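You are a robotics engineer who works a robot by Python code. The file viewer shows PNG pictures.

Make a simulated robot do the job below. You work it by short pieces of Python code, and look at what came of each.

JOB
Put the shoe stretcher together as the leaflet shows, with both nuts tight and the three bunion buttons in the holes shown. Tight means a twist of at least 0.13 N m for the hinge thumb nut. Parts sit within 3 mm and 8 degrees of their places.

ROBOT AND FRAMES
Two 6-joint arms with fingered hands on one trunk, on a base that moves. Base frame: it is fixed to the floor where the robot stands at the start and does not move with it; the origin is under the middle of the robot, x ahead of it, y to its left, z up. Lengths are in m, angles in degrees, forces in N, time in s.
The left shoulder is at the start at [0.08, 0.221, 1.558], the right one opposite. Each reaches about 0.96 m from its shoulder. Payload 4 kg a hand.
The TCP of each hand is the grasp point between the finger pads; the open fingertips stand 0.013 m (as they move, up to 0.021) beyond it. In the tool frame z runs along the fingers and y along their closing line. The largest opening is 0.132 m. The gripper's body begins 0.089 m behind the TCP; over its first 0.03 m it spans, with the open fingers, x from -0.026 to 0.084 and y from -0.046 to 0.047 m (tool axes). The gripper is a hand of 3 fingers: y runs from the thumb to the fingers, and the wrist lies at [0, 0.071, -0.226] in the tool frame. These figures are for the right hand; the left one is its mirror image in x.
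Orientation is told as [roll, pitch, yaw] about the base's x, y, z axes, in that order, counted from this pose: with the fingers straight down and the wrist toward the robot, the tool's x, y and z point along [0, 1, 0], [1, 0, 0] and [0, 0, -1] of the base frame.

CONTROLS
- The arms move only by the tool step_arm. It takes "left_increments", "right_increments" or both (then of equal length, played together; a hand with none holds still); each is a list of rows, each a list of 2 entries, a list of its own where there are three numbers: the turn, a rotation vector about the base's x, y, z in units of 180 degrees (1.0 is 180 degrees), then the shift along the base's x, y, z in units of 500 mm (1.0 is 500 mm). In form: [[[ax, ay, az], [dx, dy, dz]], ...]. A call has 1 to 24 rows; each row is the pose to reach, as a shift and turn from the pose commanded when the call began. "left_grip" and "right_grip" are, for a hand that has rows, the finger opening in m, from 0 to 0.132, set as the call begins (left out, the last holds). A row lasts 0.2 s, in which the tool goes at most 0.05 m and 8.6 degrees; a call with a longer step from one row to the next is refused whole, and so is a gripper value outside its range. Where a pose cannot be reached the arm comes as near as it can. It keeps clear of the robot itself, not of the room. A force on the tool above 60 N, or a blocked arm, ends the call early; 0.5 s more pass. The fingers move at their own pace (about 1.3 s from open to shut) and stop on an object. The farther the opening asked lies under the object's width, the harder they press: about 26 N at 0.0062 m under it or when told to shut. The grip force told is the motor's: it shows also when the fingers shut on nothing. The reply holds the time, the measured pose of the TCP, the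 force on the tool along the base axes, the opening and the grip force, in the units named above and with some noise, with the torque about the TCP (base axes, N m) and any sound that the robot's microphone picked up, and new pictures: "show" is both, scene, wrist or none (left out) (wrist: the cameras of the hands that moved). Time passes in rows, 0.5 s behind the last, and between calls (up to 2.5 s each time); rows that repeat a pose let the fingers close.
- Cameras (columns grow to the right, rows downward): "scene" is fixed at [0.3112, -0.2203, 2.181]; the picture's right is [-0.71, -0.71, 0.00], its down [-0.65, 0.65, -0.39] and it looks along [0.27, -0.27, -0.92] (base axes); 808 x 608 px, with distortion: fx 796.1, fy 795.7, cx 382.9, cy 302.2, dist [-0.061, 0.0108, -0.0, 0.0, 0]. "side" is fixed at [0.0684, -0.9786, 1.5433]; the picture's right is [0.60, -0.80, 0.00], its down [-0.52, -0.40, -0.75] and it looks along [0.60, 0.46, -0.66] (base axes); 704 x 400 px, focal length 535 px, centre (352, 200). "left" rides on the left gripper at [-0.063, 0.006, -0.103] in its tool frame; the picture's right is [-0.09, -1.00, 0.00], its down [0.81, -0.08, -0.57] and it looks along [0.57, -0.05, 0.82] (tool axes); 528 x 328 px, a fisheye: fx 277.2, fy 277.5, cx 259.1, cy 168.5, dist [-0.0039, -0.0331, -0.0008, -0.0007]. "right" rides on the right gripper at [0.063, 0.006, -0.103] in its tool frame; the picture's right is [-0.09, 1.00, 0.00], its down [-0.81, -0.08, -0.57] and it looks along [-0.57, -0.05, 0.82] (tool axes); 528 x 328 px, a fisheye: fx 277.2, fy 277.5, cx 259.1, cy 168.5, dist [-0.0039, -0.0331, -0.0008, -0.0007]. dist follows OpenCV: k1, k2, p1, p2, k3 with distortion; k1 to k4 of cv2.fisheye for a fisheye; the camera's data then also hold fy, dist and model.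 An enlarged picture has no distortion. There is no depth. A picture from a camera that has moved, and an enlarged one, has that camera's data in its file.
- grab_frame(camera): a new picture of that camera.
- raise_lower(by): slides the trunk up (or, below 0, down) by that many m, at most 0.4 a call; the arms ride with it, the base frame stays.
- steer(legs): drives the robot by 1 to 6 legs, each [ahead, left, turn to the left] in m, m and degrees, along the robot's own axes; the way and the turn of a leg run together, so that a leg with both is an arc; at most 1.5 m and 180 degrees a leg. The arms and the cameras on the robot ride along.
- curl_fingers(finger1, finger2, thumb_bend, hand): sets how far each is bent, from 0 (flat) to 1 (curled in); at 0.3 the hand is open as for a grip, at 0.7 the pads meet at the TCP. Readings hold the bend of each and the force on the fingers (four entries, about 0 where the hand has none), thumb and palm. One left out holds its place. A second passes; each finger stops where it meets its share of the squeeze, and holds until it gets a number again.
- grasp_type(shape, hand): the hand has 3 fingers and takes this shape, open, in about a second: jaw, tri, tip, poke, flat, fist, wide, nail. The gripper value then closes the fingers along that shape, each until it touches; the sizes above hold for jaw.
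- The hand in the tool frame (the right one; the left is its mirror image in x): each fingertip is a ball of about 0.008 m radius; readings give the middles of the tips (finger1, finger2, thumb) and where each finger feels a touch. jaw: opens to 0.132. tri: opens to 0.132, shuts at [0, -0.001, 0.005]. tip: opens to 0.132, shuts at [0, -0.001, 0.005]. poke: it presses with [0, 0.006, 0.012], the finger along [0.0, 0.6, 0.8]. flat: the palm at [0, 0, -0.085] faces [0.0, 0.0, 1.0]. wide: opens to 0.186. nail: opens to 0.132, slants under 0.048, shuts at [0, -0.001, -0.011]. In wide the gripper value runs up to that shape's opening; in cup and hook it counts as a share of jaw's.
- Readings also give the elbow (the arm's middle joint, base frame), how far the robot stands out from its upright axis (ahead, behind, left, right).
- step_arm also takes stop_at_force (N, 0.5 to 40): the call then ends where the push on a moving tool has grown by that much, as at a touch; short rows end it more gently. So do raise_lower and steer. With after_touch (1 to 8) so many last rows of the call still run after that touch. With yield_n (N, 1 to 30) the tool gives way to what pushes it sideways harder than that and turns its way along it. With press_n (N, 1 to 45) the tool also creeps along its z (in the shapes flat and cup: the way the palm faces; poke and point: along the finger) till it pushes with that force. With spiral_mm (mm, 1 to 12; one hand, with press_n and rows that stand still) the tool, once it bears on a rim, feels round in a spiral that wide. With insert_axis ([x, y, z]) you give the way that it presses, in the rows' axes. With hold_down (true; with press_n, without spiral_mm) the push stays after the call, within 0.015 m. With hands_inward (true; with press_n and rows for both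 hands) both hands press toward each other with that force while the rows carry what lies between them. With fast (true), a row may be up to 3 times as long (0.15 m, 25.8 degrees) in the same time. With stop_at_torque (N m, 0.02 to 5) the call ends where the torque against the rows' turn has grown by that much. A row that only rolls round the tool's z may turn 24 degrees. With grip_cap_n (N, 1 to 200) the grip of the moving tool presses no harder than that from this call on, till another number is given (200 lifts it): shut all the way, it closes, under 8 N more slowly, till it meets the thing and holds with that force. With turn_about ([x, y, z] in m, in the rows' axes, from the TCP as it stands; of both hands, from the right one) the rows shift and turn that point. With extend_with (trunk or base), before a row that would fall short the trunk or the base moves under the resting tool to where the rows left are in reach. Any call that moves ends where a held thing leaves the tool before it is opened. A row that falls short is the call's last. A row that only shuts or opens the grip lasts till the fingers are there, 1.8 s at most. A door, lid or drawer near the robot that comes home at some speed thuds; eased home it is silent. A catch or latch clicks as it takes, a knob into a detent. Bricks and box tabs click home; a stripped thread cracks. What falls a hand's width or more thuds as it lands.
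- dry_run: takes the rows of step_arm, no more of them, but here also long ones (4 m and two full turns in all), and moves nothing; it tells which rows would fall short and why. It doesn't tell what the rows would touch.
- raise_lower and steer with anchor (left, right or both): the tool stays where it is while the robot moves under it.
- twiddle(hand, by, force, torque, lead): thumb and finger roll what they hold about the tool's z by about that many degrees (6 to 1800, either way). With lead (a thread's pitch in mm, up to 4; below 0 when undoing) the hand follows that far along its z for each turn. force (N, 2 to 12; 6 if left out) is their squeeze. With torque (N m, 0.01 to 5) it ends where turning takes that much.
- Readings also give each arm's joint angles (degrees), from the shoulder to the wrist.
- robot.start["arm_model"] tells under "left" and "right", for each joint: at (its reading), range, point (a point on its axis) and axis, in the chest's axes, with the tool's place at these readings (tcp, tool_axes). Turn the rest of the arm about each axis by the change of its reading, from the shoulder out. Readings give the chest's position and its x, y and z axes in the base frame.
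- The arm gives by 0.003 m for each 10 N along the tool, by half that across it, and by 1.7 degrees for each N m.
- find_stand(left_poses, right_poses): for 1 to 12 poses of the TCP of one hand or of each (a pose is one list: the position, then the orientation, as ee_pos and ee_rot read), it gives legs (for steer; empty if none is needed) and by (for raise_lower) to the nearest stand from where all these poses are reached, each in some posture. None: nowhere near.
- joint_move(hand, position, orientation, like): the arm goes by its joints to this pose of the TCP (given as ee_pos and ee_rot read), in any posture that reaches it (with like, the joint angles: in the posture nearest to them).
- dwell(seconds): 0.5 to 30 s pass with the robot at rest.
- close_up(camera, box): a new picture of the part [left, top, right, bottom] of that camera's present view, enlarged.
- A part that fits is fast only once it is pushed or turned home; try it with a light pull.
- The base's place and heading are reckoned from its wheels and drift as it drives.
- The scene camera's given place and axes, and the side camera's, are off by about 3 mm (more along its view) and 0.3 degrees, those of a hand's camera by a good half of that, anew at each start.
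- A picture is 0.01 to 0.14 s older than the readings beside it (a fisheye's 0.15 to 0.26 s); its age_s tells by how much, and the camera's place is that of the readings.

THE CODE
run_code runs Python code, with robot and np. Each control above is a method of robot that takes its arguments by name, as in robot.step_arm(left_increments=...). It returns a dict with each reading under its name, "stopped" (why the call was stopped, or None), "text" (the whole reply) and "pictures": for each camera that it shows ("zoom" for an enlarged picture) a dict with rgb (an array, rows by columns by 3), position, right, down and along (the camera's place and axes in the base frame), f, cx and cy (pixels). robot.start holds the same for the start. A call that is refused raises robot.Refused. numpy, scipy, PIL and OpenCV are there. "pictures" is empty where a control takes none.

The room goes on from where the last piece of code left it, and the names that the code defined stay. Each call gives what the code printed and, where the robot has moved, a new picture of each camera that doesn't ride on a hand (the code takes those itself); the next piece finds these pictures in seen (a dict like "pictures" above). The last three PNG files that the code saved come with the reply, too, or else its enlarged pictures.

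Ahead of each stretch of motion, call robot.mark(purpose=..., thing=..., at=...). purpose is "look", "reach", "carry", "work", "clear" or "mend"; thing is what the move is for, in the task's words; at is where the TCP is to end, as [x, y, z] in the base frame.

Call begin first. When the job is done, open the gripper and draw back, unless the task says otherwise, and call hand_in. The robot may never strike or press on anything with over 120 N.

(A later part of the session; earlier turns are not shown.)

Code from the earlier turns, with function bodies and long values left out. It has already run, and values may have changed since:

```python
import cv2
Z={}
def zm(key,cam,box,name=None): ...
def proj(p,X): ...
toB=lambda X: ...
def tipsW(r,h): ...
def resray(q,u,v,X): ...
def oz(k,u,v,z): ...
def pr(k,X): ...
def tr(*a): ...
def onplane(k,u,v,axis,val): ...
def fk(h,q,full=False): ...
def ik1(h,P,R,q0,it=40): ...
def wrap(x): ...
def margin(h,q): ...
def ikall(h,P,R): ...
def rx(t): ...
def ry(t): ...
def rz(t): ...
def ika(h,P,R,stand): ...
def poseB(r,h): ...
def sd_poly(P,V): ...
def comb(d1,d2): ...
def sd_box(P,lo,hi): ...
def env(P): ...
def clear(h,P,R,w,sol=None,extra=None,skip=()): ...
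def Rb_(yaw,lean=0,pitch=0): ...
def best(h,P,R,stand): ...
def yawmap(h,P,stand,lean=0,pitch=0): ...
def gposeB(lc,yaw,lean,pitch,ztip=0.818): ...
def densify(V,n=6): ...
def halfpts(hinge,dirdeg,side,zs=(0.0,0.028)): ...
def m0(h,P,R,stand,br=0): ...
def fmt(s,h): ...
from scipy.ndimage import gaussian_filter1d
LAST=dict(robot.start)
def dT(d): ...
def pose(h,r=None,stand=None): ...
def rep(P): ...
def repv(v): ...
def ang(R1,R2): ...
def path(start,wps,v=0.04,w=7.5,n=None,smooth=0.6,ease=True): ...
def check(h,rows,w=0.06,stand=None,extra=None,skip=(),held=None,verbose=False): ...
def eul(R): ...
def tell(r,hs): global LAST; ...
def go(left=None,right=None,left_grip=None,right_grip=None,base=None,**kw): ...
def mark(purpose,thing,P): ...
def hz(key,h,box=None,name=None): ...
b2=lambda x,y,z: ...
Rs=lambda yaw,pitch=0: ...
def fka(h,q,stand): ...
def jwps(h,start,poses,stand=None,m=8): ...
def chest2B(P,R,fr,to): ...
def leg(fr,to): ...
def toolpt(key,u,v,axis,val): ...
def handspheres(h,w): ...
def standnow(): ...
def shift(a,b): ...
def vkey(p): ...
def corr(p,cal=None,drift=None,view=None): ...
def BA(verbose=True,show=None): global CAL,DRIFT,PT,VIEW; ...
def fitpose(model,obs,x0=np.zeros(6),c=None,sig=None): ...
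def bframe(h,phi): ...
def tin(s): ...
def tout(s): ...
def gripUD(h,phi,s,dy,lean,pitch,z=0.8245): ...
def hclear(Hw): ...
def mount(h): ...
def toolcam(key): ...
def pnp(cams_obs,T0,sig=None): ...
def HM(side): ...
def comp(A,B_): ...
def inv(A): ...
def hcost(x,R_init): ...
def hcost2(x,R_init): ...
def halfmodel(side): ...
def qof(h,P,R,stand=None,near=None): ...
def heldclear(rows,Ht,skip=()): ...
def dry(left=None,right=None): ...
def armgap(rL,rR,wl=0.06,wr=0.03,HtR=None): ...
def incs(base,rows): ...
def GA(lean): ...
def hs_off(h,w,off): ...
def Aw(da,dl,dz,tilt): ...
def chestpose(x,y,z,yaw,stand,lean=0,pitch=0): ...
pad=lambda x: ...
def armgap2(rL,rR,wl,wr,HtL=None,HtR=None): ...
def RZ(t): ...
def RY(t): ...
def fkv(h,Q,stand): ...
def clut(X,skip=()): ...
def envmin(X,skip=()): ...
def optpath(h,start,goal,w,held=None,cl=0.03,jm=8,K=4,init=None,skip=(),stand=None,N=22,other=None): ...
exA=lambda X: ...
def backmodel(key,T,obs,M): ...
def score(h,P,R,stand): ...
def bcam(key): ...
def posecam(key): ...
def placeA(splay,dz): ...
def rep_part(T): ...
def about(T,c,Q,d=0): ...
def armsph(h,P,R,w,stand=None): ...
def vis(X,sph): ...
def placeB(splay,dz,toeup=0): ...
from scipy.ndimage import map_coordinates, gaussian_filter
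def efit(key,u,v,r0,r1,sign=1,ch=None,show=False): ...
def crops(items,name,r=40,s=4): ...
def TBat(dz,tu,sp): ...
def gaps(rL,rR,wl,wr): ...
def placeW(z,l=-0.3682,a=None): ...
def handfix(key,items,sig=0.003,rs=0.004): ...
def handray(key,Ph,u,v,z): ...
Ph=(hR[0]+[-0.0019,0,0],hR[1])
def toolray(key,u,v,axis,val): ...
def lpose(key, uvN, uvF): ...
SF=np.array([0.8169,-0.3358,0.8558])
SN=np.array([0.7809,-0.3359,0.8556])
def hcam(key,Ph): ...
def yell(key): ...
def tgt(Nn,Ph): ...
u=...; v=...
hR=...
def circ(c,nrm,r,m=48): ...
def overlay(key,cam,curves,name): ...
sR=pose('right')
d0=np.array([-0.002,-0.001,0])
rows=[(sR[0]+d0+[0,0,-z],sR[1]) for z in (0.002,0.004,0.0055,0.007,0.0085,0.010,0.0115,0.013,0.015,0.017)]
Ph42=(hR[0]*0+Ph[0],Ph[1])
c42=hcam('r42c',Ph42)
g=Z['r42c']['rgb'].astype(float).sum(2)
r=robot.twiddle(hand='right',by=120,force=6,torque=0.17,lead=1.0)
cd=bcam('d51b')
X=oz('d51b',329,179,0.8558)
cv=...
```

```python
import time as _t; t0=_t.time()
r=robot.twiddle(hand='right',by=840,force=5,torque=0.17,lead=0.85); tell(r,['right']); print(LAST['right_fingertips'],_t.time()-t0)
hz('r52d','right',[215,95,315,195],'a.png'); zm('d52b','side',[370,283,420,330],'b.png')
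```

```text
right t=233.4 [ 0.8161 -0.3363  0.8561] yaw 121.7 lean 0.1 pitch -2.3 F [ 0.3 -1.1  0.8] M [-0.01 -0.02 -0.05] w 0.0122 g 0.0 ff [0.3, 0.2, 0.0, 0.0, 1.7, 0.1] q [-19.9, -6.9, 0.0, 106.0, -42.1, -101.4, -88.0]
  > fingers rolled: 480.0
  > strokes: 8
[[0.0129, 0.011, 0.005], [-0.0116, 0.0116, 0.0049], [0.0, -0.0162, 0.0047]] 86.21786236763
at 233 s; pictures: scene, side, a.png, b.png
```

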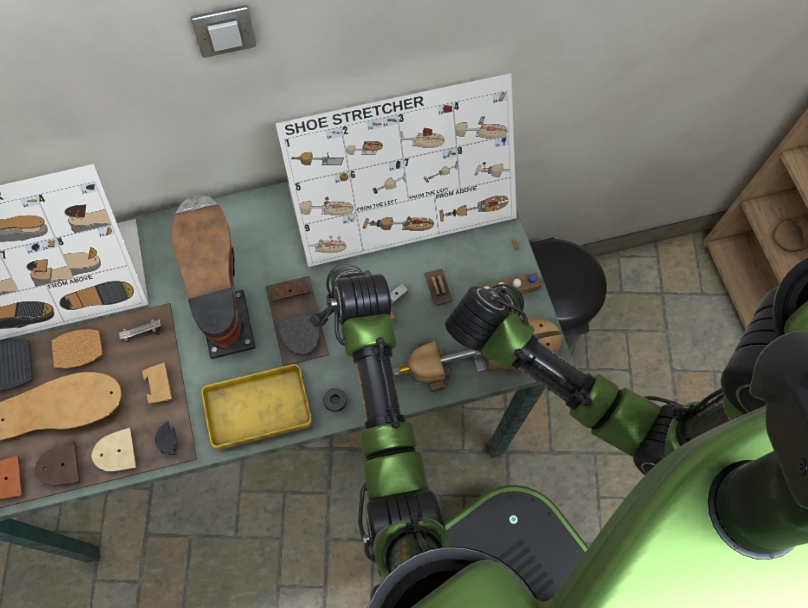

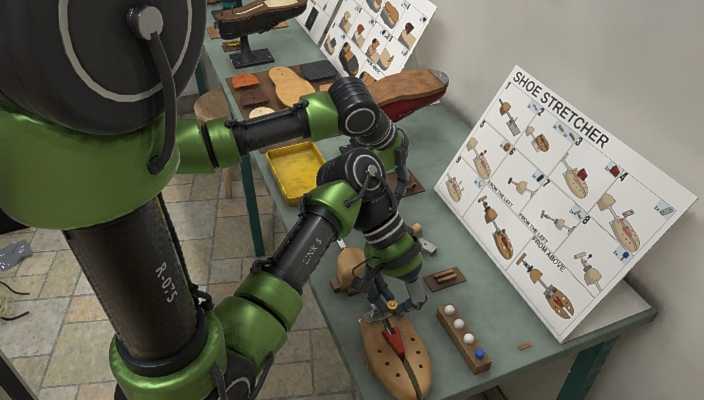

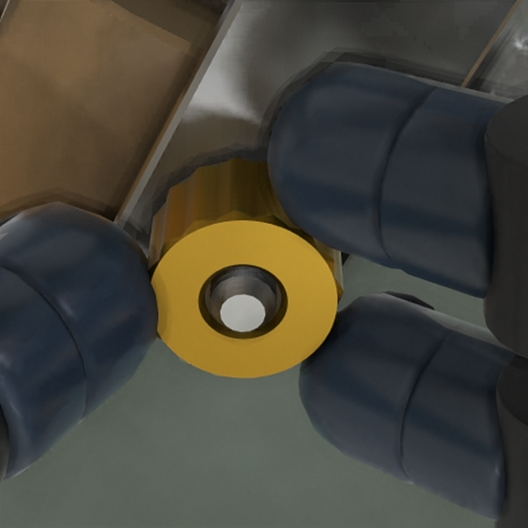

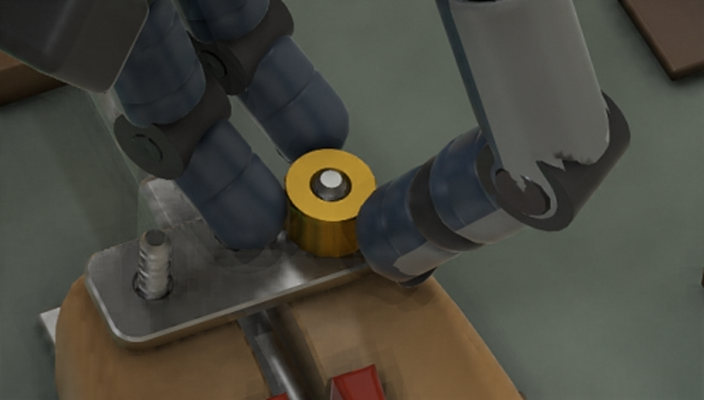

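```python
def nutfind(key):
    im=Z[key]['rgb'].astype(int); R_,G_,B_=im[...,0],im[...,1],im[...,2]
    m=((R_-B_>70)&(G_-B_>55)&(G_>0.62*R_)&(R_>0.8*np.percentile(R_[(R_-B_>70)&(G_-B_>55)],80))).astype(np.uint8)
    cs_,hi_=cv2.findContours(m,cv2.RETR_CCOMP,cv2.CHAIN_APPROX_NONE)
    holes=[c for c,h_ in zip(cs_,hi_[0]) if h_[3]>=0 and len(c)>60]
    c=max(holes,key=cv2.contourArea); e=cv2.fitEllipse(c); return e[0][0],e[0][1],max(e[1])
for k in ('r50d','r51d','r52d'):
    u,v,d=nutfind(k); print(k,round(u,1),round(v,1),round(d,1),toolray(k,u,v,2,0.003))
sR=pose('right'); u,v,_=nutfind('r52d'); nt=toolray('r52d',u,v,2,0.003)
C0=sR[0]+sR[1]@nt; print('nut in reading frame',C0)
NG=np.array([0,0.0027,0])
def npose(C,y,z): Rr=Rb_(y); return np.r_[(C-Rr@NG)[:2],z],Rr
for y in (104,110,190,196): print(y,fmt(m0('right',*npose(C0,y,0.856),standnow()),'right'))
```

```text
Traceback (most recent call last):
  File "code156", line 8, in <module>
    u,v,d=nutfind(k); print(k,round(u,1),round(v,1),round(d,1),toolray(k,u,v,2,0.003))
          ~~~~~~~^^^
  File "code156", line 6, in nutfind
    c=max(holes,key=cv2.contourArea); e=cv2.fitEllipse(c); return e[0][0],e[0][1],max(e[1])
ValueError: max() iterable argument is empty
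at 233 s; pictures: none, as the robot has not moved
```

```python
def nutfind(key,u0=None,v0=None):
    im=Z[key]['rgb'].astype(float); R_,G_,B_=im[...,0],im[...,1],im[...,2]; y=gaussian_filter(R_+G_-2*B_,1.5)
    m=(y>0.7*np.percentile(y,97)).astype(np.uint8)
    cs_,hi_=cv2.findContours(m,cv2.RETR_CCOMP,cv2.CHAIN_APPROX_NONE)
    holes=[c for c,h_ in zip(cs_,hi_[0]) if h_[3]>=0 and len(c)>60]
    c=max(holes,key=cv2.contourArea); e=cv2.fitEllipse(c); return e[0][0],e[0][1],max(e[1])
for k in ('r48c','l48c','r49d','r50d','r51d','r52d'):
    try:
        u,v,d=nutfind(k); print(k,round(u,1),round(v,1),round(d,1),toolray(k,u,v,2,0.003))
    except Exception as e: print(k,e)
sR=pose('right'); nt=toolray('r52d',243,300,2,0.003)
C0=sR[0]+sR[1]@nt; print('nut in reading frame',nt,C0)
NG=np.array([0,0.0027,0])
def npose(C,y,z): Rr=Rb_(y); return np.r_[(C-Rr@NG)[:2],z],Rr
for y in (104,110,190,196): print(y,fmt(m0('right',*npose(C0,y,0.856),standnow()),'right'))
```

```text
r48c 261.6 276.2 32.4 [0.0012 0.0029 0.003 ]
l48c max() iterable argument is empty
r49d 270.3 308.3 115.7 [-0.0012  0.0033  0.003 ]
r50d 260.4 312.9 115.3 [-0.0015  0.0025  0.003 ]
r51d 230.8 302.4 91.0 [-0.001  -0.0001  0.003 ]
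r52d 242.5 301.1 91.0 [-0.001  0.001  0.003]
nut in reading frame [-0.0009  0.001   0.003 ] [ 0.8164 -0.335   0.8531]
104   2[ -17   -2  101  -39 -112  -77]
110   6[ -17   -3  103  -40 -109  -82]
190  16[ -11  -15  114  -16  -61 -155]
196   8[  -9  -16  114  -11  -60 -164]
at 233 s; pictures: none, as the robot has not moved
```

```python
CMD={'right':sR}
def gorel(h,rows,grip=None,**kw):
    r=go(**{h:rows,h+'_grip':grip},base={h:CMD[h]},**kw)
    CMD[h]=rows[-1] if not r['stopped'] else pose(h); return r
zR=0.8561
try:
    r=gorel('right',[npose(C0,y,zR) for y in (121.7,136,158,180,194)],0.020)
except robot.Refused as e: print('refused',e)
hz('r53d','right',[215,95,315,195],'a.png'); zm('d53b','side',[370,283,420,330],'b.png')
u,v,d=nutfind('r53d'); print(u,v,d,toolray('r53d',u,v,2,0.003))
```

```text
right t=235.0 [ 0.819  -0.3339  0.8572] yaw -166.1 lean 0.2 pitch 0.0 F [0.3 0.2 0.2] M [ 0.03 -0.01 -0.01] w 0.0203 g 0.1 ff [0.0, 0.0, 0.1, 0.0, 0.0, 0.1] q [-10.7, -15.9, 0.0, 114.4, -13.1, -60.5, -159.9]
  > right joints allow a turn about the tool's z of: [90.0, 0.0]
280.2688903808594 279.1195373535156 91.82130432128906 [0.001  0.0045 0.003 ]
at 235 s; pictures: scene, side, a.png, b.png
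```

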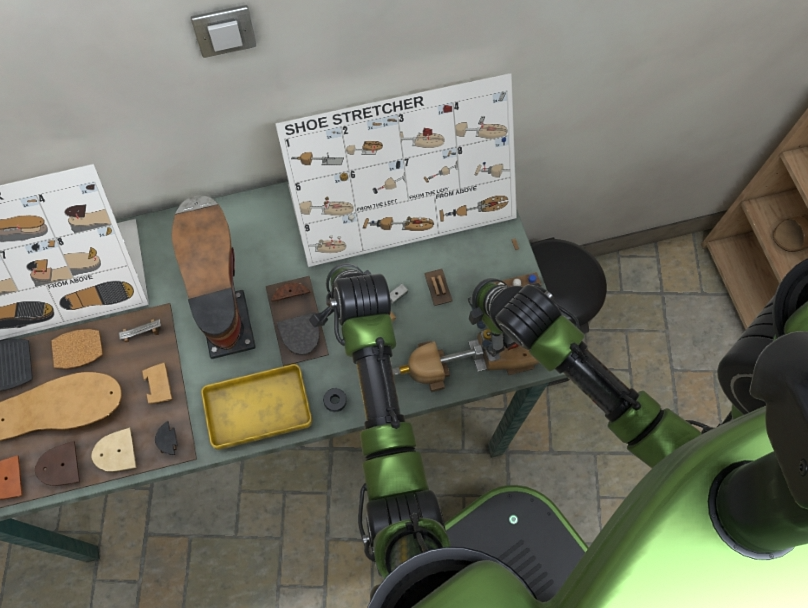

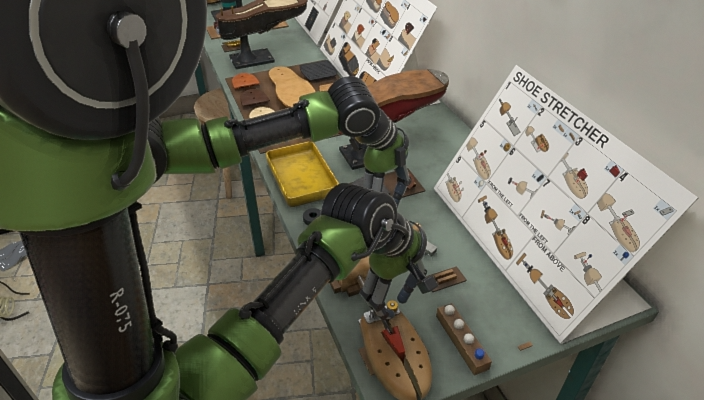

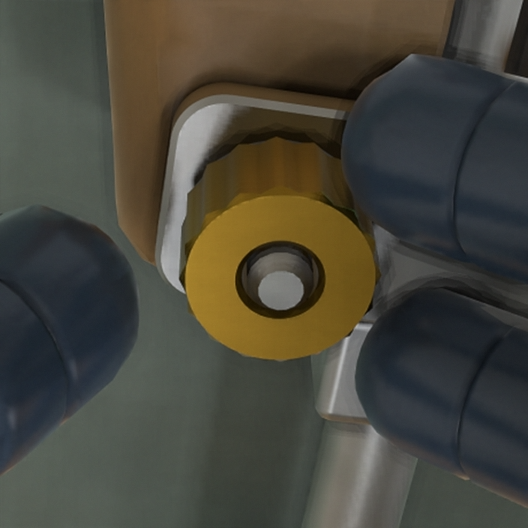

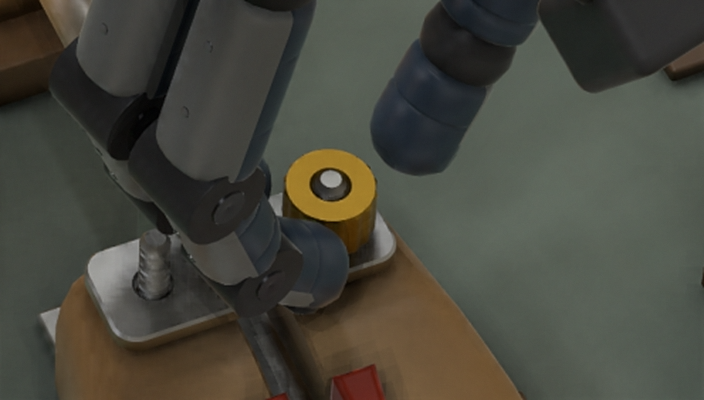

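```python
C1=CMD['right'][0]+CMD['right'][1]@np.array([0.0006,0.0045,0.003]); print(C0,C1)
Cy=lambda y:C0+(C1-C0)*(y-121.7)/(194-121.7)
def turnR(z0,z1,tq=0.08,grip=0.0095,cap=10):
    ys=[194,194,176,153,130,107]; return gorel('right',[npose(Cy(y),y,z0+(z1-z0)*(194-y)/87) for y in ys],grip,stop_at_torque=tq,grip_cap_n=cap)
def backR(z):
    y0=np.degrees(np.arctan2(CMD['right'][1][1,1],CMD['right'][1][0,1]))%360; m=int(np.ceil((194-y0)/23))
    return gorel('right',[CMD['right']]+[npose(Cy(y),y,z) for y in np.linspace(y0,194,m+1)[1:]],0.020)
zR=0.8557
r=turnR(zR,zR-0.0002); zR-=0.0002
print(LAST['right_fingertips'])
hz('r54d','right',[215,95,315,195],'a.png'); zm('d54b','side',[370,283,420,330],'b.png')
u,v,d=nutfind('r54d'); print(u,v,d,toolray('r54d',u,v,2,0.003))
```

```text
[ 0.8164 -0.335   0.8531] [ 0.8148 -0.336   0.8531]
right t=237.3 [ 0.8178 -0.3382  0.8565] yaw 106.9 lean 0.1 pitch -0.1 F [-0.4 -1.4  1.1] M [ 0.01 -0.    0.04] w 0.0126 g 10.0 ff [4.9, 2.9, 0.0, 0.0, 7.3, 0.0] q [-17.9, -3.1, 0.0, 102.4, -39.9, -111.0, -79.1]
  > right joints allow a turn about the tool's z of: [0.0, -90.0]
[[0.0126, 0.0118, 0.004], [-0.0122, 0.0108, 0.0038], [-0.0003, -0.0125, 0.003]]
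264.5041809082031 292.00433349609375 90.9740982055664 [-0.0002  0.003   0.003 ]
at 237 s; pictures: scene, side, a.png, b.png
```

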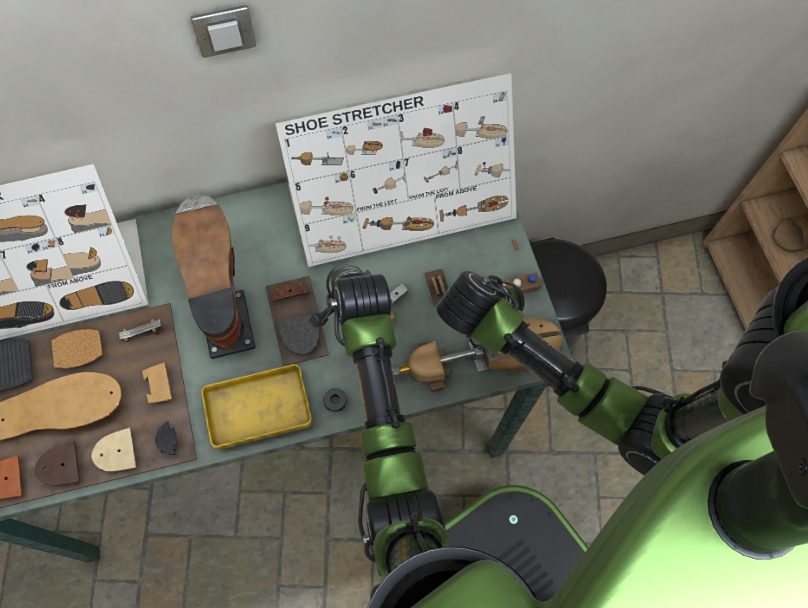

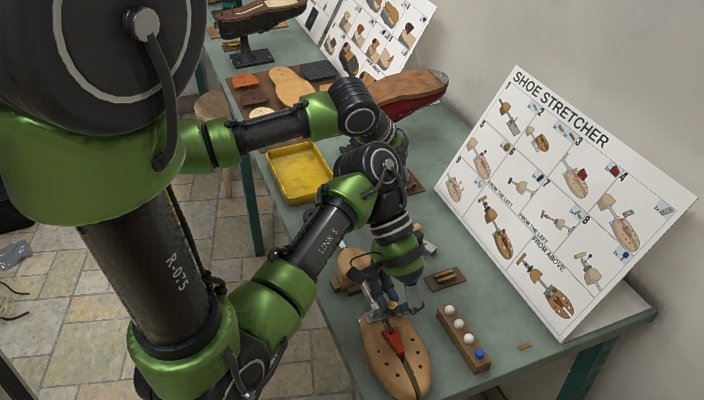

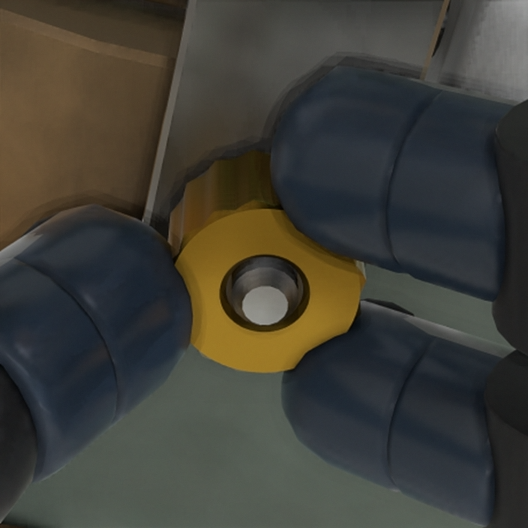

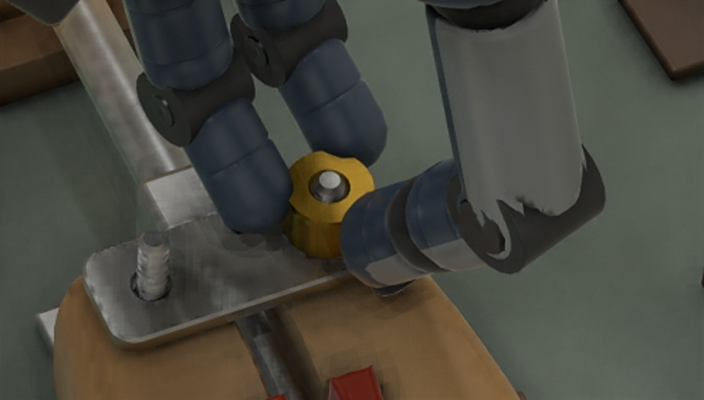

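```python
def tellq(r,hs):
    global LAST
    LAST={**LAST,**r}
    for h in hs:
        P,R=pose(h); print(h[0],'t=%.1f'%r['time'],P,eul(R),'F',toB(r[h+'_force']).round(1),'Mz',round(float(toB(r[h+'_moment'])[2]),2),'w',r[h+'_gripper_width'],'g',r[h+'_grasp_force'],'ff',r[h+'_finger forces'],r['stopped'] or '')
    for line in r['text'].split('\n'):
        if 'sound' in line or 'heard' in line or 'crack' in line or 'click' in line: print('  >',line)
    return r
tell_full=tell; tell=tellq
for i in range(6):
    r=backR(zR)
    if r['stopped']: break
    r=turnR(zR-0.0002,zR-0.00045); zR-=0.00024
    if r['stopped']: break
tell=tell_full
hz('r55d','right',[215,95,315,195],'a.png'); zm('d55b','side',[370,283,420,330],'b.png')
u,v,d=nutfind('r55d'); print(u,v,d,toolray('r55d',u,v,2,0.003))
```

```text
r t=239.5 [ 0.8178 -0.3335  0.8575] yaw -166.2 lean 0.2 pitch 0.1 F [-0.2  0.1  0.5] Mz -0.01 w 0.0201 g 0.0 ff [0.0, 0.1, 0.0, 0.0, 0.0, 0.0] 
r t=241.7 [ 0.8172 -0.337   0.8562] yaw 106.8 lean 0.2 pitch -0.3 F [ 0.  -1.6 -0.5] Mz 0.05 w 0.0105 g 2.8 ff [3.8, 1.4, 0.0, 0.0, 5.2, 0.0] 
r t=243.9 [ 0.818  -0.3325  0.857 ] yaw -166.0 lean 0.1 pitch 0.2 F [0.1 0.8 0.1] Mz 0.01 w 0.0206 g 0.0 ff [0.0, 0.1, 0.1, 0.0, 0.0, 0.0] 
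r t=246.1 [ 0.8181 -0.3363  0.8557] yaw 107.3 lean 0.2 pitch -0.1 F [-0.3 -1.7  0. ] Mz 0.04 w 0.0119 g 9.7 ff [5.8, 2.6, 0.0, 0.1, 7.7, 0.0] 
r t=248.3 [ 0.8178 -0.3344  0.8579] yaw -166.2 lean -0.0 pitch -0.0 F [ 0.3 -0.4  0.7] Mz 0.0 w 0.0207 g 0.0 ff [0.1, 0.1, 0.1, 0.0, 0.0, 0.0] 
r t=250.5 [ 0.8168 -0.3352  0.8566] yaw 106.9 lean 0.3 pitch -0.2 F [-1.7  0.  -0.3] Mz 0.02 w 0.0112 g 8.4 ff [5.1, 3.1, 0.0, 0.0, 6.1, 0.0] 
r t=253.3 [ 0.8164 -0.3333  0.8563] yaw -166.5 lean -0.4 pitch 0.2 F [-0.2 -0.1  0.2] Mz -0.01 w 0.0205 g 0.0 ff [0.1, 0.0, 0.0, 0.0, 0.0, 0.0] 
r t=255.5 [ 0.8161 -0.336   0.8551] yaw 107.1 lean -0.2 pitch 0.0 F [-1.5 -1.   0.5] Mz 0.04 w 0.0136 g 6.6 ff [5.0, 4.0, 0.0, 0.1, 6.6, 0.0] 
r t=257.7 [ 0.8161 -0.3343  0.856 ] yaw -166.1 lean -0.2 pitch 0.0 F [ 0.8  0.  -1. ] Mz 0.0 w 0.0186 g 0.1 ff [0.0, 0.0, 0.0, 0.1, 0.2, 0.0] 
r t=260.1 [ 0.8152 -0.3364  0.8558] yaw 106.8 lean 0.2 pitch -0.3 F [-2.9  0.5  1.8] Mz 0.01 w 0.0109 g 7.9 ff [6.4, 3.9, 0.0, 0.0, 7.1, 0.1] 
r t=262.3 [ 0.8177 -0.3341  0.8571] yaw -166.1 lean 0.3 pitch 0.1 F [-0.5  0.1  0. ] Mz 0.03 w 0.0198 g 0.0 ff [0.0, 0.0, 0.1, 0.0, 0.0, 0.0] 
r t=265.0 [ 0.8162 -0.3369  0.8563] yaw 107.1 lean -0.1 pitch 0.1 F [ 0.1 -1.3 -0.5] Mz -0.02 w 0.009 g 2.5 ff [0.0, 0.1, 0.0, 0.0, 1.3, 0.1] 
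269.5888366699219 286.7698669433594 89.04564666748047 [0.0003 0.0035 0.003 ]
at 265 s; pictures: scene, side, a.png, b.png
```

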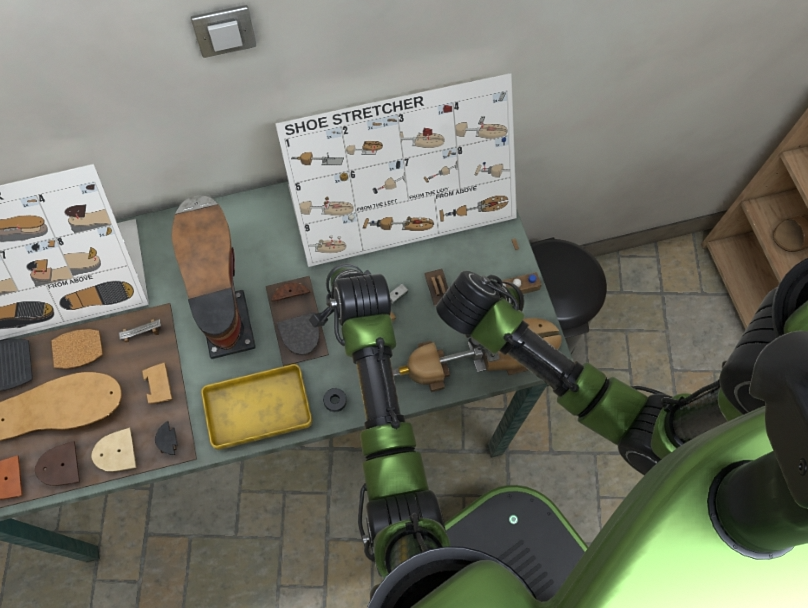

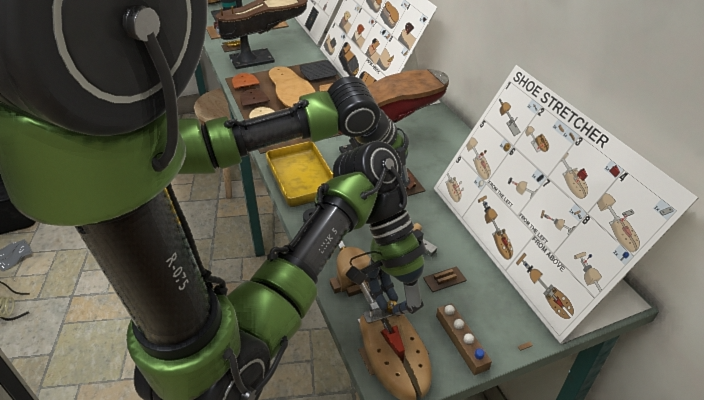

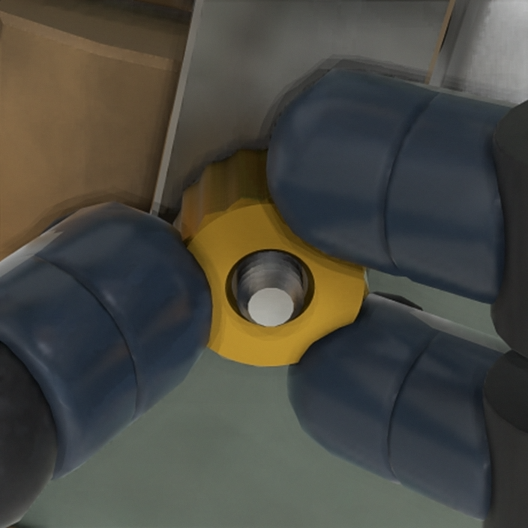

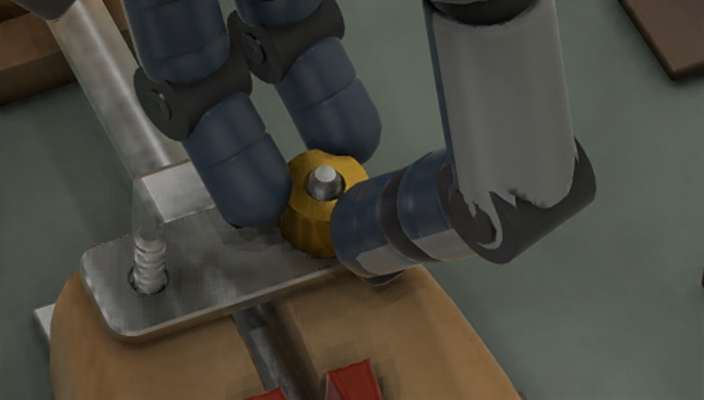

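```python
zR-=0.0021
r=backR(zR)
hz('r56d','right',[215,95,315,195],'a.png'); zm('d56b','side',[370,283,420,330],'b.png')
u,v,d=nutfind('r56d'); print(u,v,d,toolray('r56d',u,v,2,0.003),CMD['right'][0],LAST['chest position'])
```

```text
right t=266.5 [ 0.818  -0.3348  0.8556] yaw 113.6 lean -0.3 pitch 0.3 F [-0.9 -0.8  1.2] M [-0.02 -0.02  0.02] w 0.0187 g 0.0 ff [0.4, 0.0, 0.0, 0.0, 0.0, 0.1] q [-18.1, -3.9, 0.0, 103.2, -40.0, -106.9, -84.2]
STOPPED: stopped in row 3 (left hand): the held thing left the tool; the commanded pose is now the measured one
  > right joints allow a turn about the tool's z of: [10.0, -80.0]
  > stopped in row 3 (left hand): the held thing left the tool; the commanded pose is now the measured one
259.2325134277344 283.363525390625 90.8436050415039 [0.0007 0.0026 0.003 ] [ 0.818  -0.3348  0.8556] [0.1558, -0.4568, 1.4411]
at 266 s; pictures: scene, side, a.png, b.png
```

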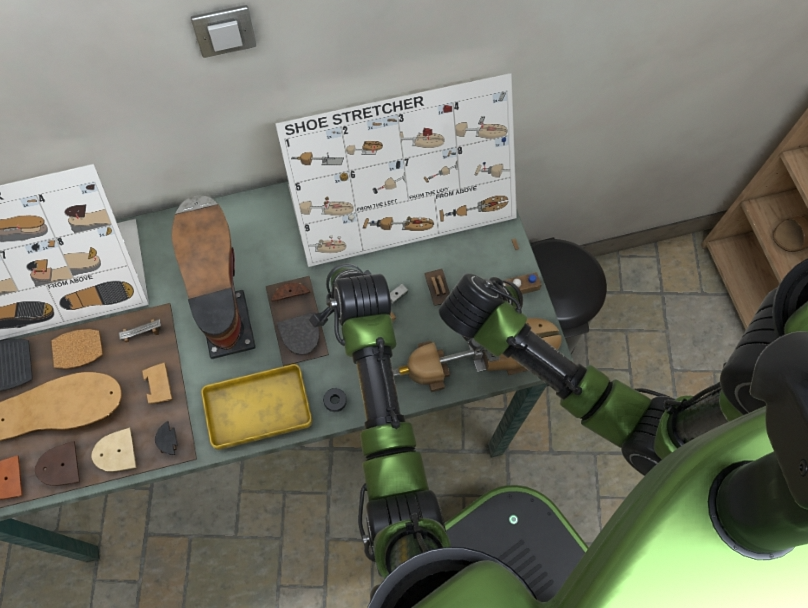

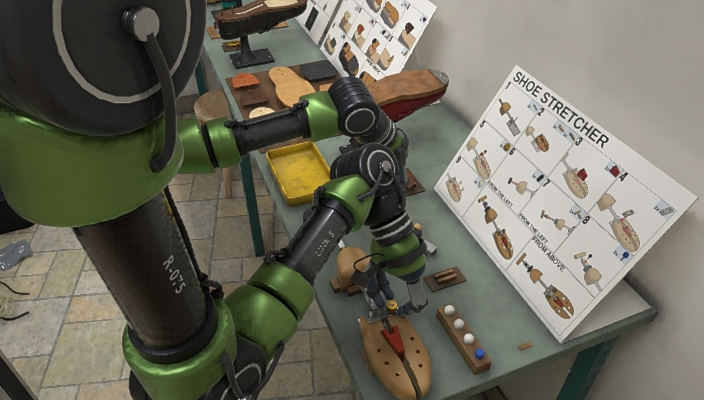

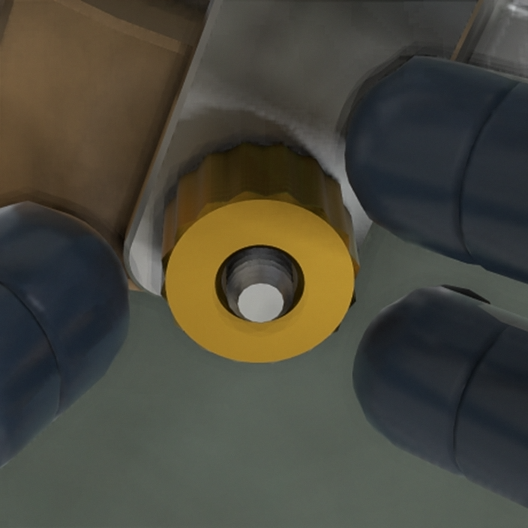

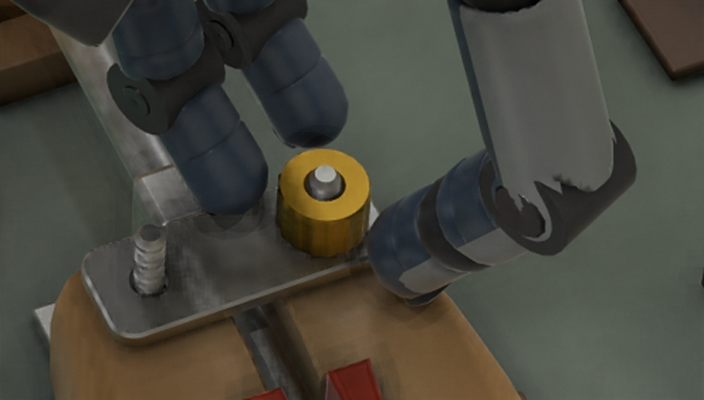

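```python
print(r['text']); hz('l56','left',None,'a.png'); zm('s56','scene',[290,240,470,375],'b.png'); zm('d56','side',[340,170,480,290],'c.png')
```

```text
time: 266.5
left_ee_pos: [0.7155, -0.5733, 0.8644]
left_ee_rot: [9.6, -3.4, 169.0]
left_force: [0.2, 0.0, 0.7]
left_moment: [0.02, -0.03, -0.01]
left_gripper_width: 0.0
left_grasp_force: 5.1
left_shape: tip
left_bend: [0.7, 0.7, 0.7]
left_finger forces: [0.1, 0.0, 0.0, 0.0, 0.0, 0.0]
left_fingertips: [[-0.0123, 0.0063, 0.0051], [0.0117, 0.0071, 0.0059], [-0.0001, -0.0056, 0.0043]]
left_joint angles: [-24.8, 15.5, 0.0, 81.0, -8.1, -59.6, -151.0]
left_elbow: [0.3799, -0.3296, 1.0928]
right_ee_pos: [0.5381, -0.7046, 0.8559]
right_ee_rot: [0.2, -0.4, 83.1]
right_force: [-1.2, -0.2, 1.2]
right_moment: [-0.03, -0.01, 0.02]
right_gripper_width: 0.0187
right_grasp_force: 0.0
right_shape: tip
right_bend: [0.64, 0.64, 0.64]
right_finger forces: [0.4, 0.0, 0.0, 0.0, 0.0, 0.1]
right_fingertips: [[0.0118, 0.0177, 0.005], [-0.012, 0.0183, 0.0042], [0.0002, -0.0192, 0.0047]]
right_touch: [[0.0141, 0.0171, 0.0143], -, -]
right_joint angles: [-18.1, -3.9, 0.0, 103.2, -40.0, -106.9, -84.2]
right_elbow: [0.2068, -0.6867, 1.0679]
right joints allow a turn about the tool's z of: [10.0, -80.0]
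trunk travel left (down, up): [-0.695, 0.145]
robot x, y, heading: [0.1537, -0.4606, -9.9]
stands out: [0.631, 0.29, 0.316, 0.312]
chest position: [0.1558, -0.4568, 1.4411]
chest axes: [[0.9858, -0.1678, -0.0025], [0.1678, 0.9858, 0.0003], [0.0024, -0.0007, 1.0]]
stopped in row 3 (left hand): the held thing left the tool; the commanded pose is now the measured one
at 266 s; pictures: a.png, b.png, c.png
```

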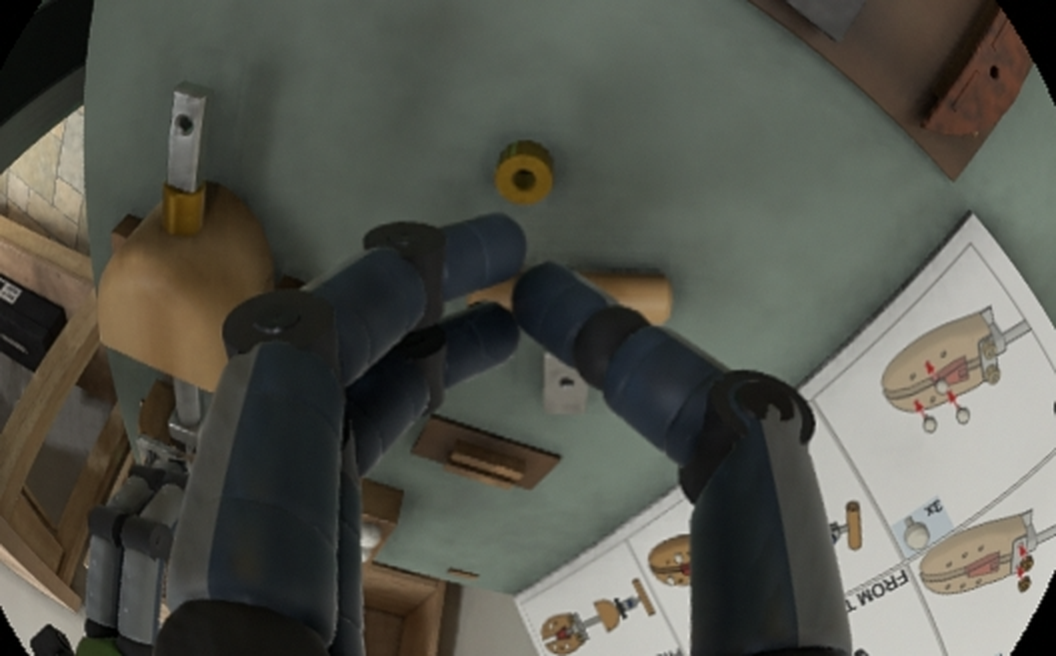

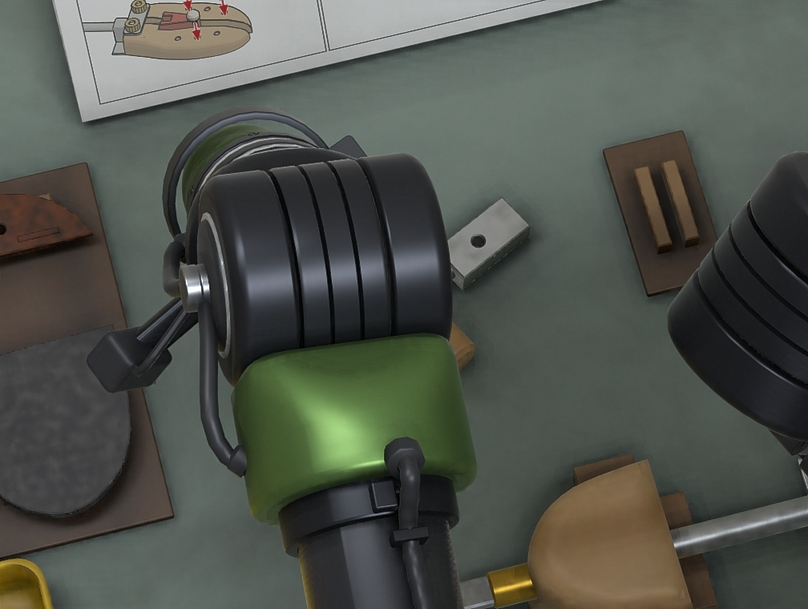

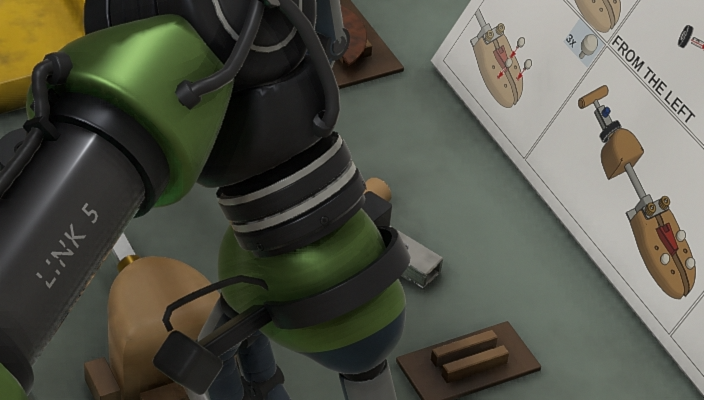

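```python
sR=pose('right'); CMD['right']=sR
Cn=sR[0]+sR[1]@np.array([0.0007,0.0026,0.003]); dC=Cn-Cy(113.6); print(dC); C0=C0+dC; C1=C1+dC
zR=sR[0][2]+0.0004
mark('work','hinge thumb nut (far stud)',sR[0])
r=gorel('right',[npose(Cy(y),y,zR) for y in (130,152,174,192)],None)
hz('r57d','right',[215,95,315,195],'a.png'); zm('d57b','side',[370,283,420,330],'b.png')
u,v,d=nutfind('r57d'); print(u,v,d,toolray('r57d',u,v,2,0.003),CMD['right'][0],LAST.get('right_touch'))
print('fallen nut',oz('l56',262,90,0.8112))
```

```text
[-0.0003  0.0022 -0.0005]
right t=268.6 [ 0.8169 -0.3347  0.8549] yaw -167.8 lean 0.0 pitch -0.2 F [0.3 0.2 1. ] M [-0.02 -0.03  0.  ] w 0.0193 g 0.0 ff [0.1, 0.0, 0.0, 0.1, 0.0, 0.0] q [-11.2, -16.4, 0.0, 114.5, -14.7, -60.4, -157.2]
  > right joints allow a turn about the tool's z of: [90.0, -10.0]
254.54002380371094 293.2056579589844 90.55101013183594 [-0.0003  0.0021  0.003 ] [ 0.8172 -0.3333  0.856 ] [[0.0141, 0.0171, 0.0143], None, None]
fallen nut [ 0.9006 -0.131   0.8112]
at 269 s; pictures: scene, side, a.png, b.png
```

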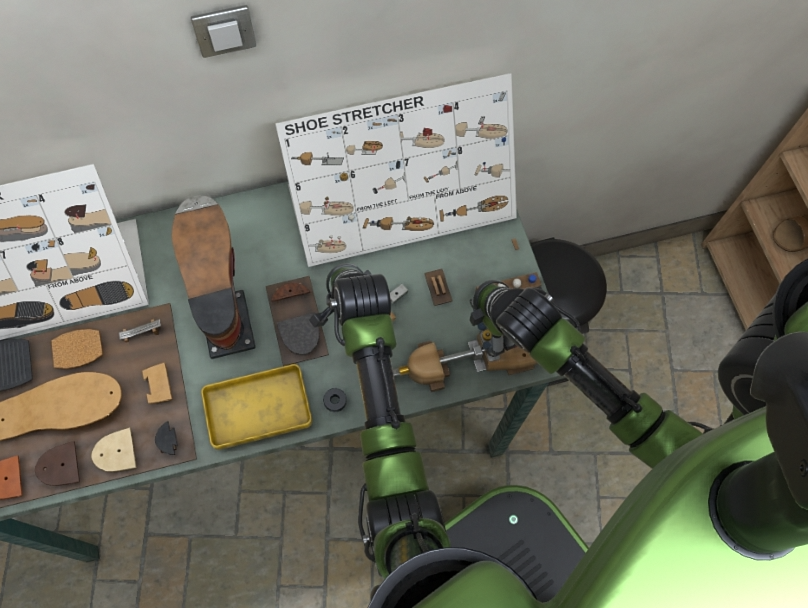

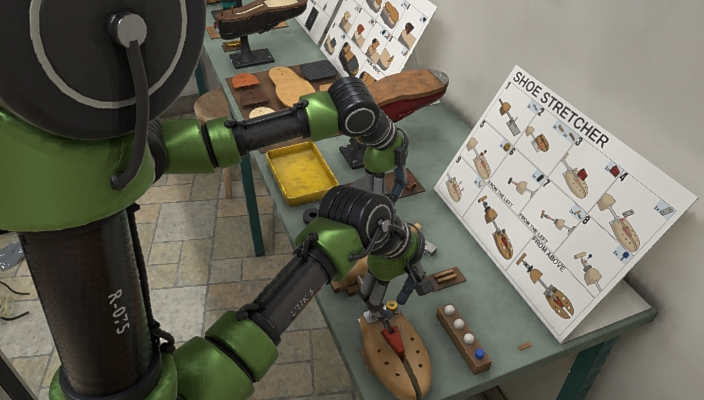

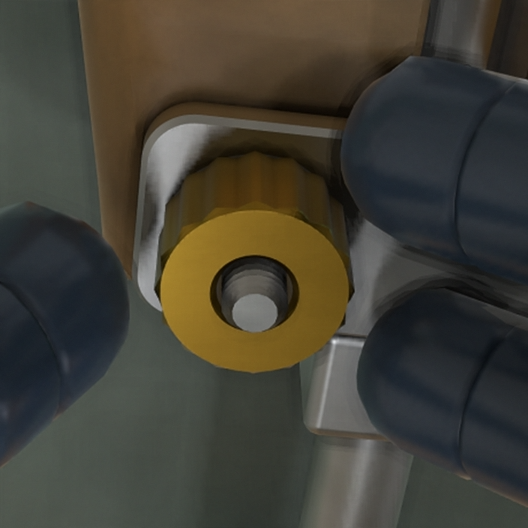

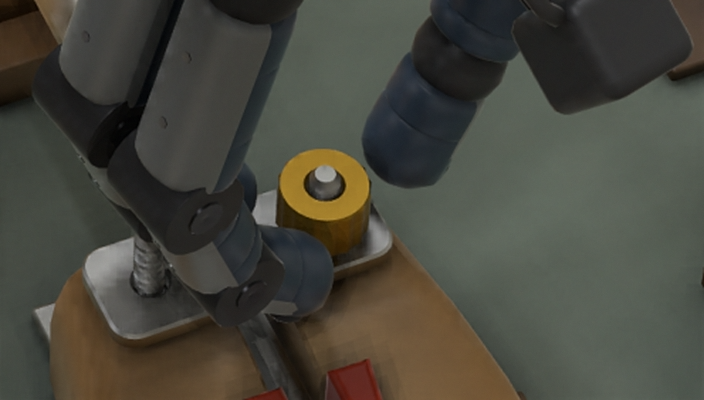

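```python
zt=zR-0.0017
rows=[npose(Cy(192),192,z) for z in (zR-0.001,zt,zt)]+[npose(Cy(y),y,zt) for y in np.linspace(192,108,12)[1:]]
r=gorel('right',rows,0.005,stop_at_torque=0.18,grip_cap_n=18)
print(LAST['right_fingertips'],r.get('right_touch'))
hz('r58d','right',[215,95,315,195],'a.png'); zm('d58b','side',[370,283,420,330],'b.png')
```

```text
right t=274.8 [ 0.8179 -0.3375  0.8555] yaw 114.0 lean 0.0 pitch -0.1 F [ 3.6 -1.9  5.3] M [ 0.04 -0.    0.05] w 0.0031 g 0.0 ff [7.2, 8.2, 0.1, 0.0, 0.0, 0.0] q [-18.2, -4.4, 0.0, 103.6, -40.6, -106.5, -84.3]
STOPPED: stopped in row 14 (right hand): the held thing left the tool; the commanded pose is now the measured one
  > right joints allow a turn about the tool's z of: [10.0, -80.0]
  > stopped in row 14 (right hand): the held thing left the tool; the commanded pose is now the measured one
[[0.0115, 0.0039, 0.0032], [-0.0124, 0.0116, 0.0053], [0.0002, -0.0107, 0.0051]] [[0.0077, 0.0096, 0.0072], [-0.0087, 0.0121, 0.0123], None]
at 276 s; pictures: scene, side, a.png, b.png
```

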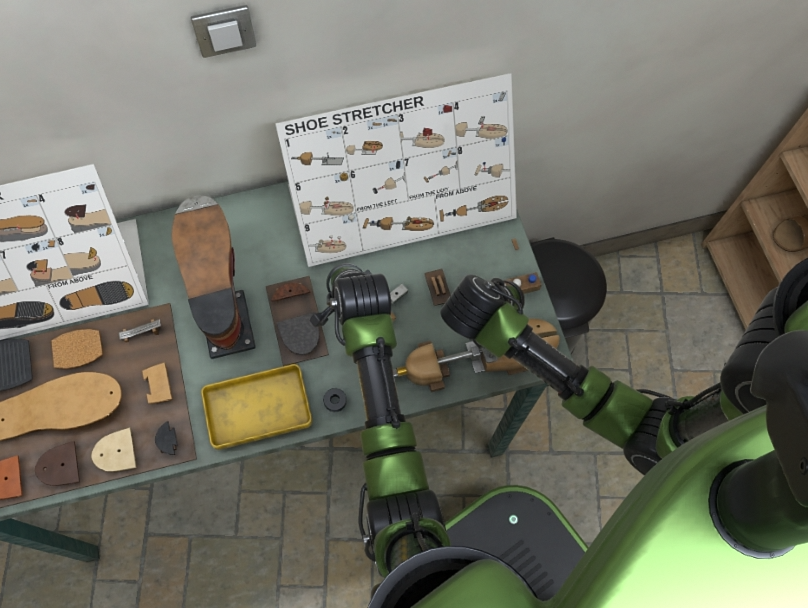

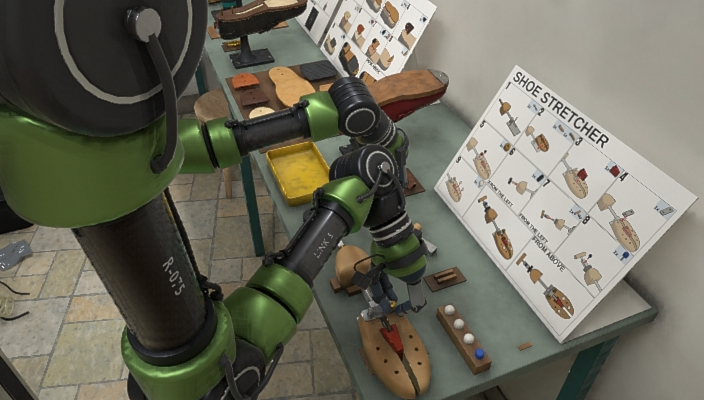

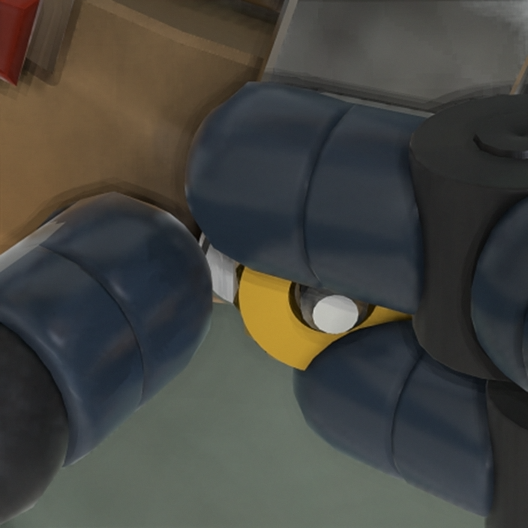

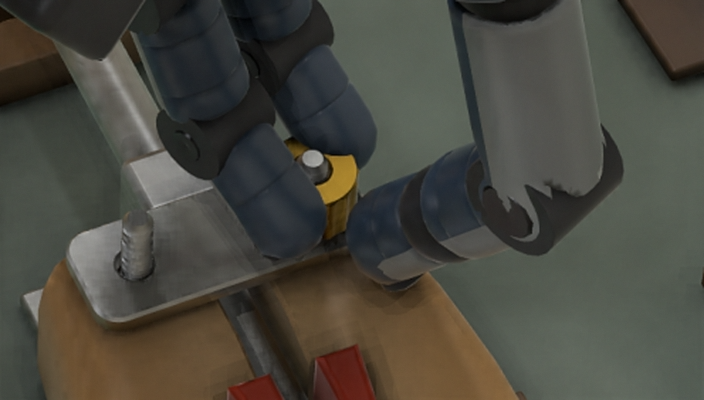

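```python
zm('s58','scene',[375,315,575,400],'a.png'); zm('d58','side',[320,230,470,400],'b.png'); hz('l58c','left',[20,30,180,240],'c.png')
print('SN',oz('d58b',136,221,0.8556),'SF',oz('d58b',314,159,0.8558))
print(r['text'].split('right_ee_pos')[1][:700])
```

```text
SN [ 0.7793 -0.3319  0.8556] SF [ 0.8161 -0.3315  0.8558]
: [0.5367, -0.7068, 0.8558]
right_ee_rot: [-0.1, 0.1, 83.5]
right_force: [2.1, -3.5, 5.3]
right_moment: [0.03, -0.02, 0.05]
right_gripper_width: 0.0031
right_grasp_force: 0.0
right_shape: tip
right_bend: [0.72, 0.67, 0.69]
right_finger forces: [7.2, 8.2, 0.1, 0.0, 0.0, 0.0]
right_fingertips: [[0.0115, 0.0039, 0.0032], [-0.0124, 0.0116, 0.0053], [0.0002, -0.0107, 0.0051]]
right_touch: [[0.0077, 0.0096, 0.0072], [-0.0087, 0.0121, 0.0123], -]
right_joint angles: [-18.2, -4.4, 0.0, 103.6, -40.6, -106.5, -84.3]
right_elbow: [0.2022, -0.6863, 1.0663]
right joints allow a turn about the tool's z of: [10.0, -80.0]
trunk travel left (down, up): [-0.695, 0.145]
robot x, y, heading: [0.1538, -0.4605, -
at 279 s; pictures: a.png, b.png, c.png
```

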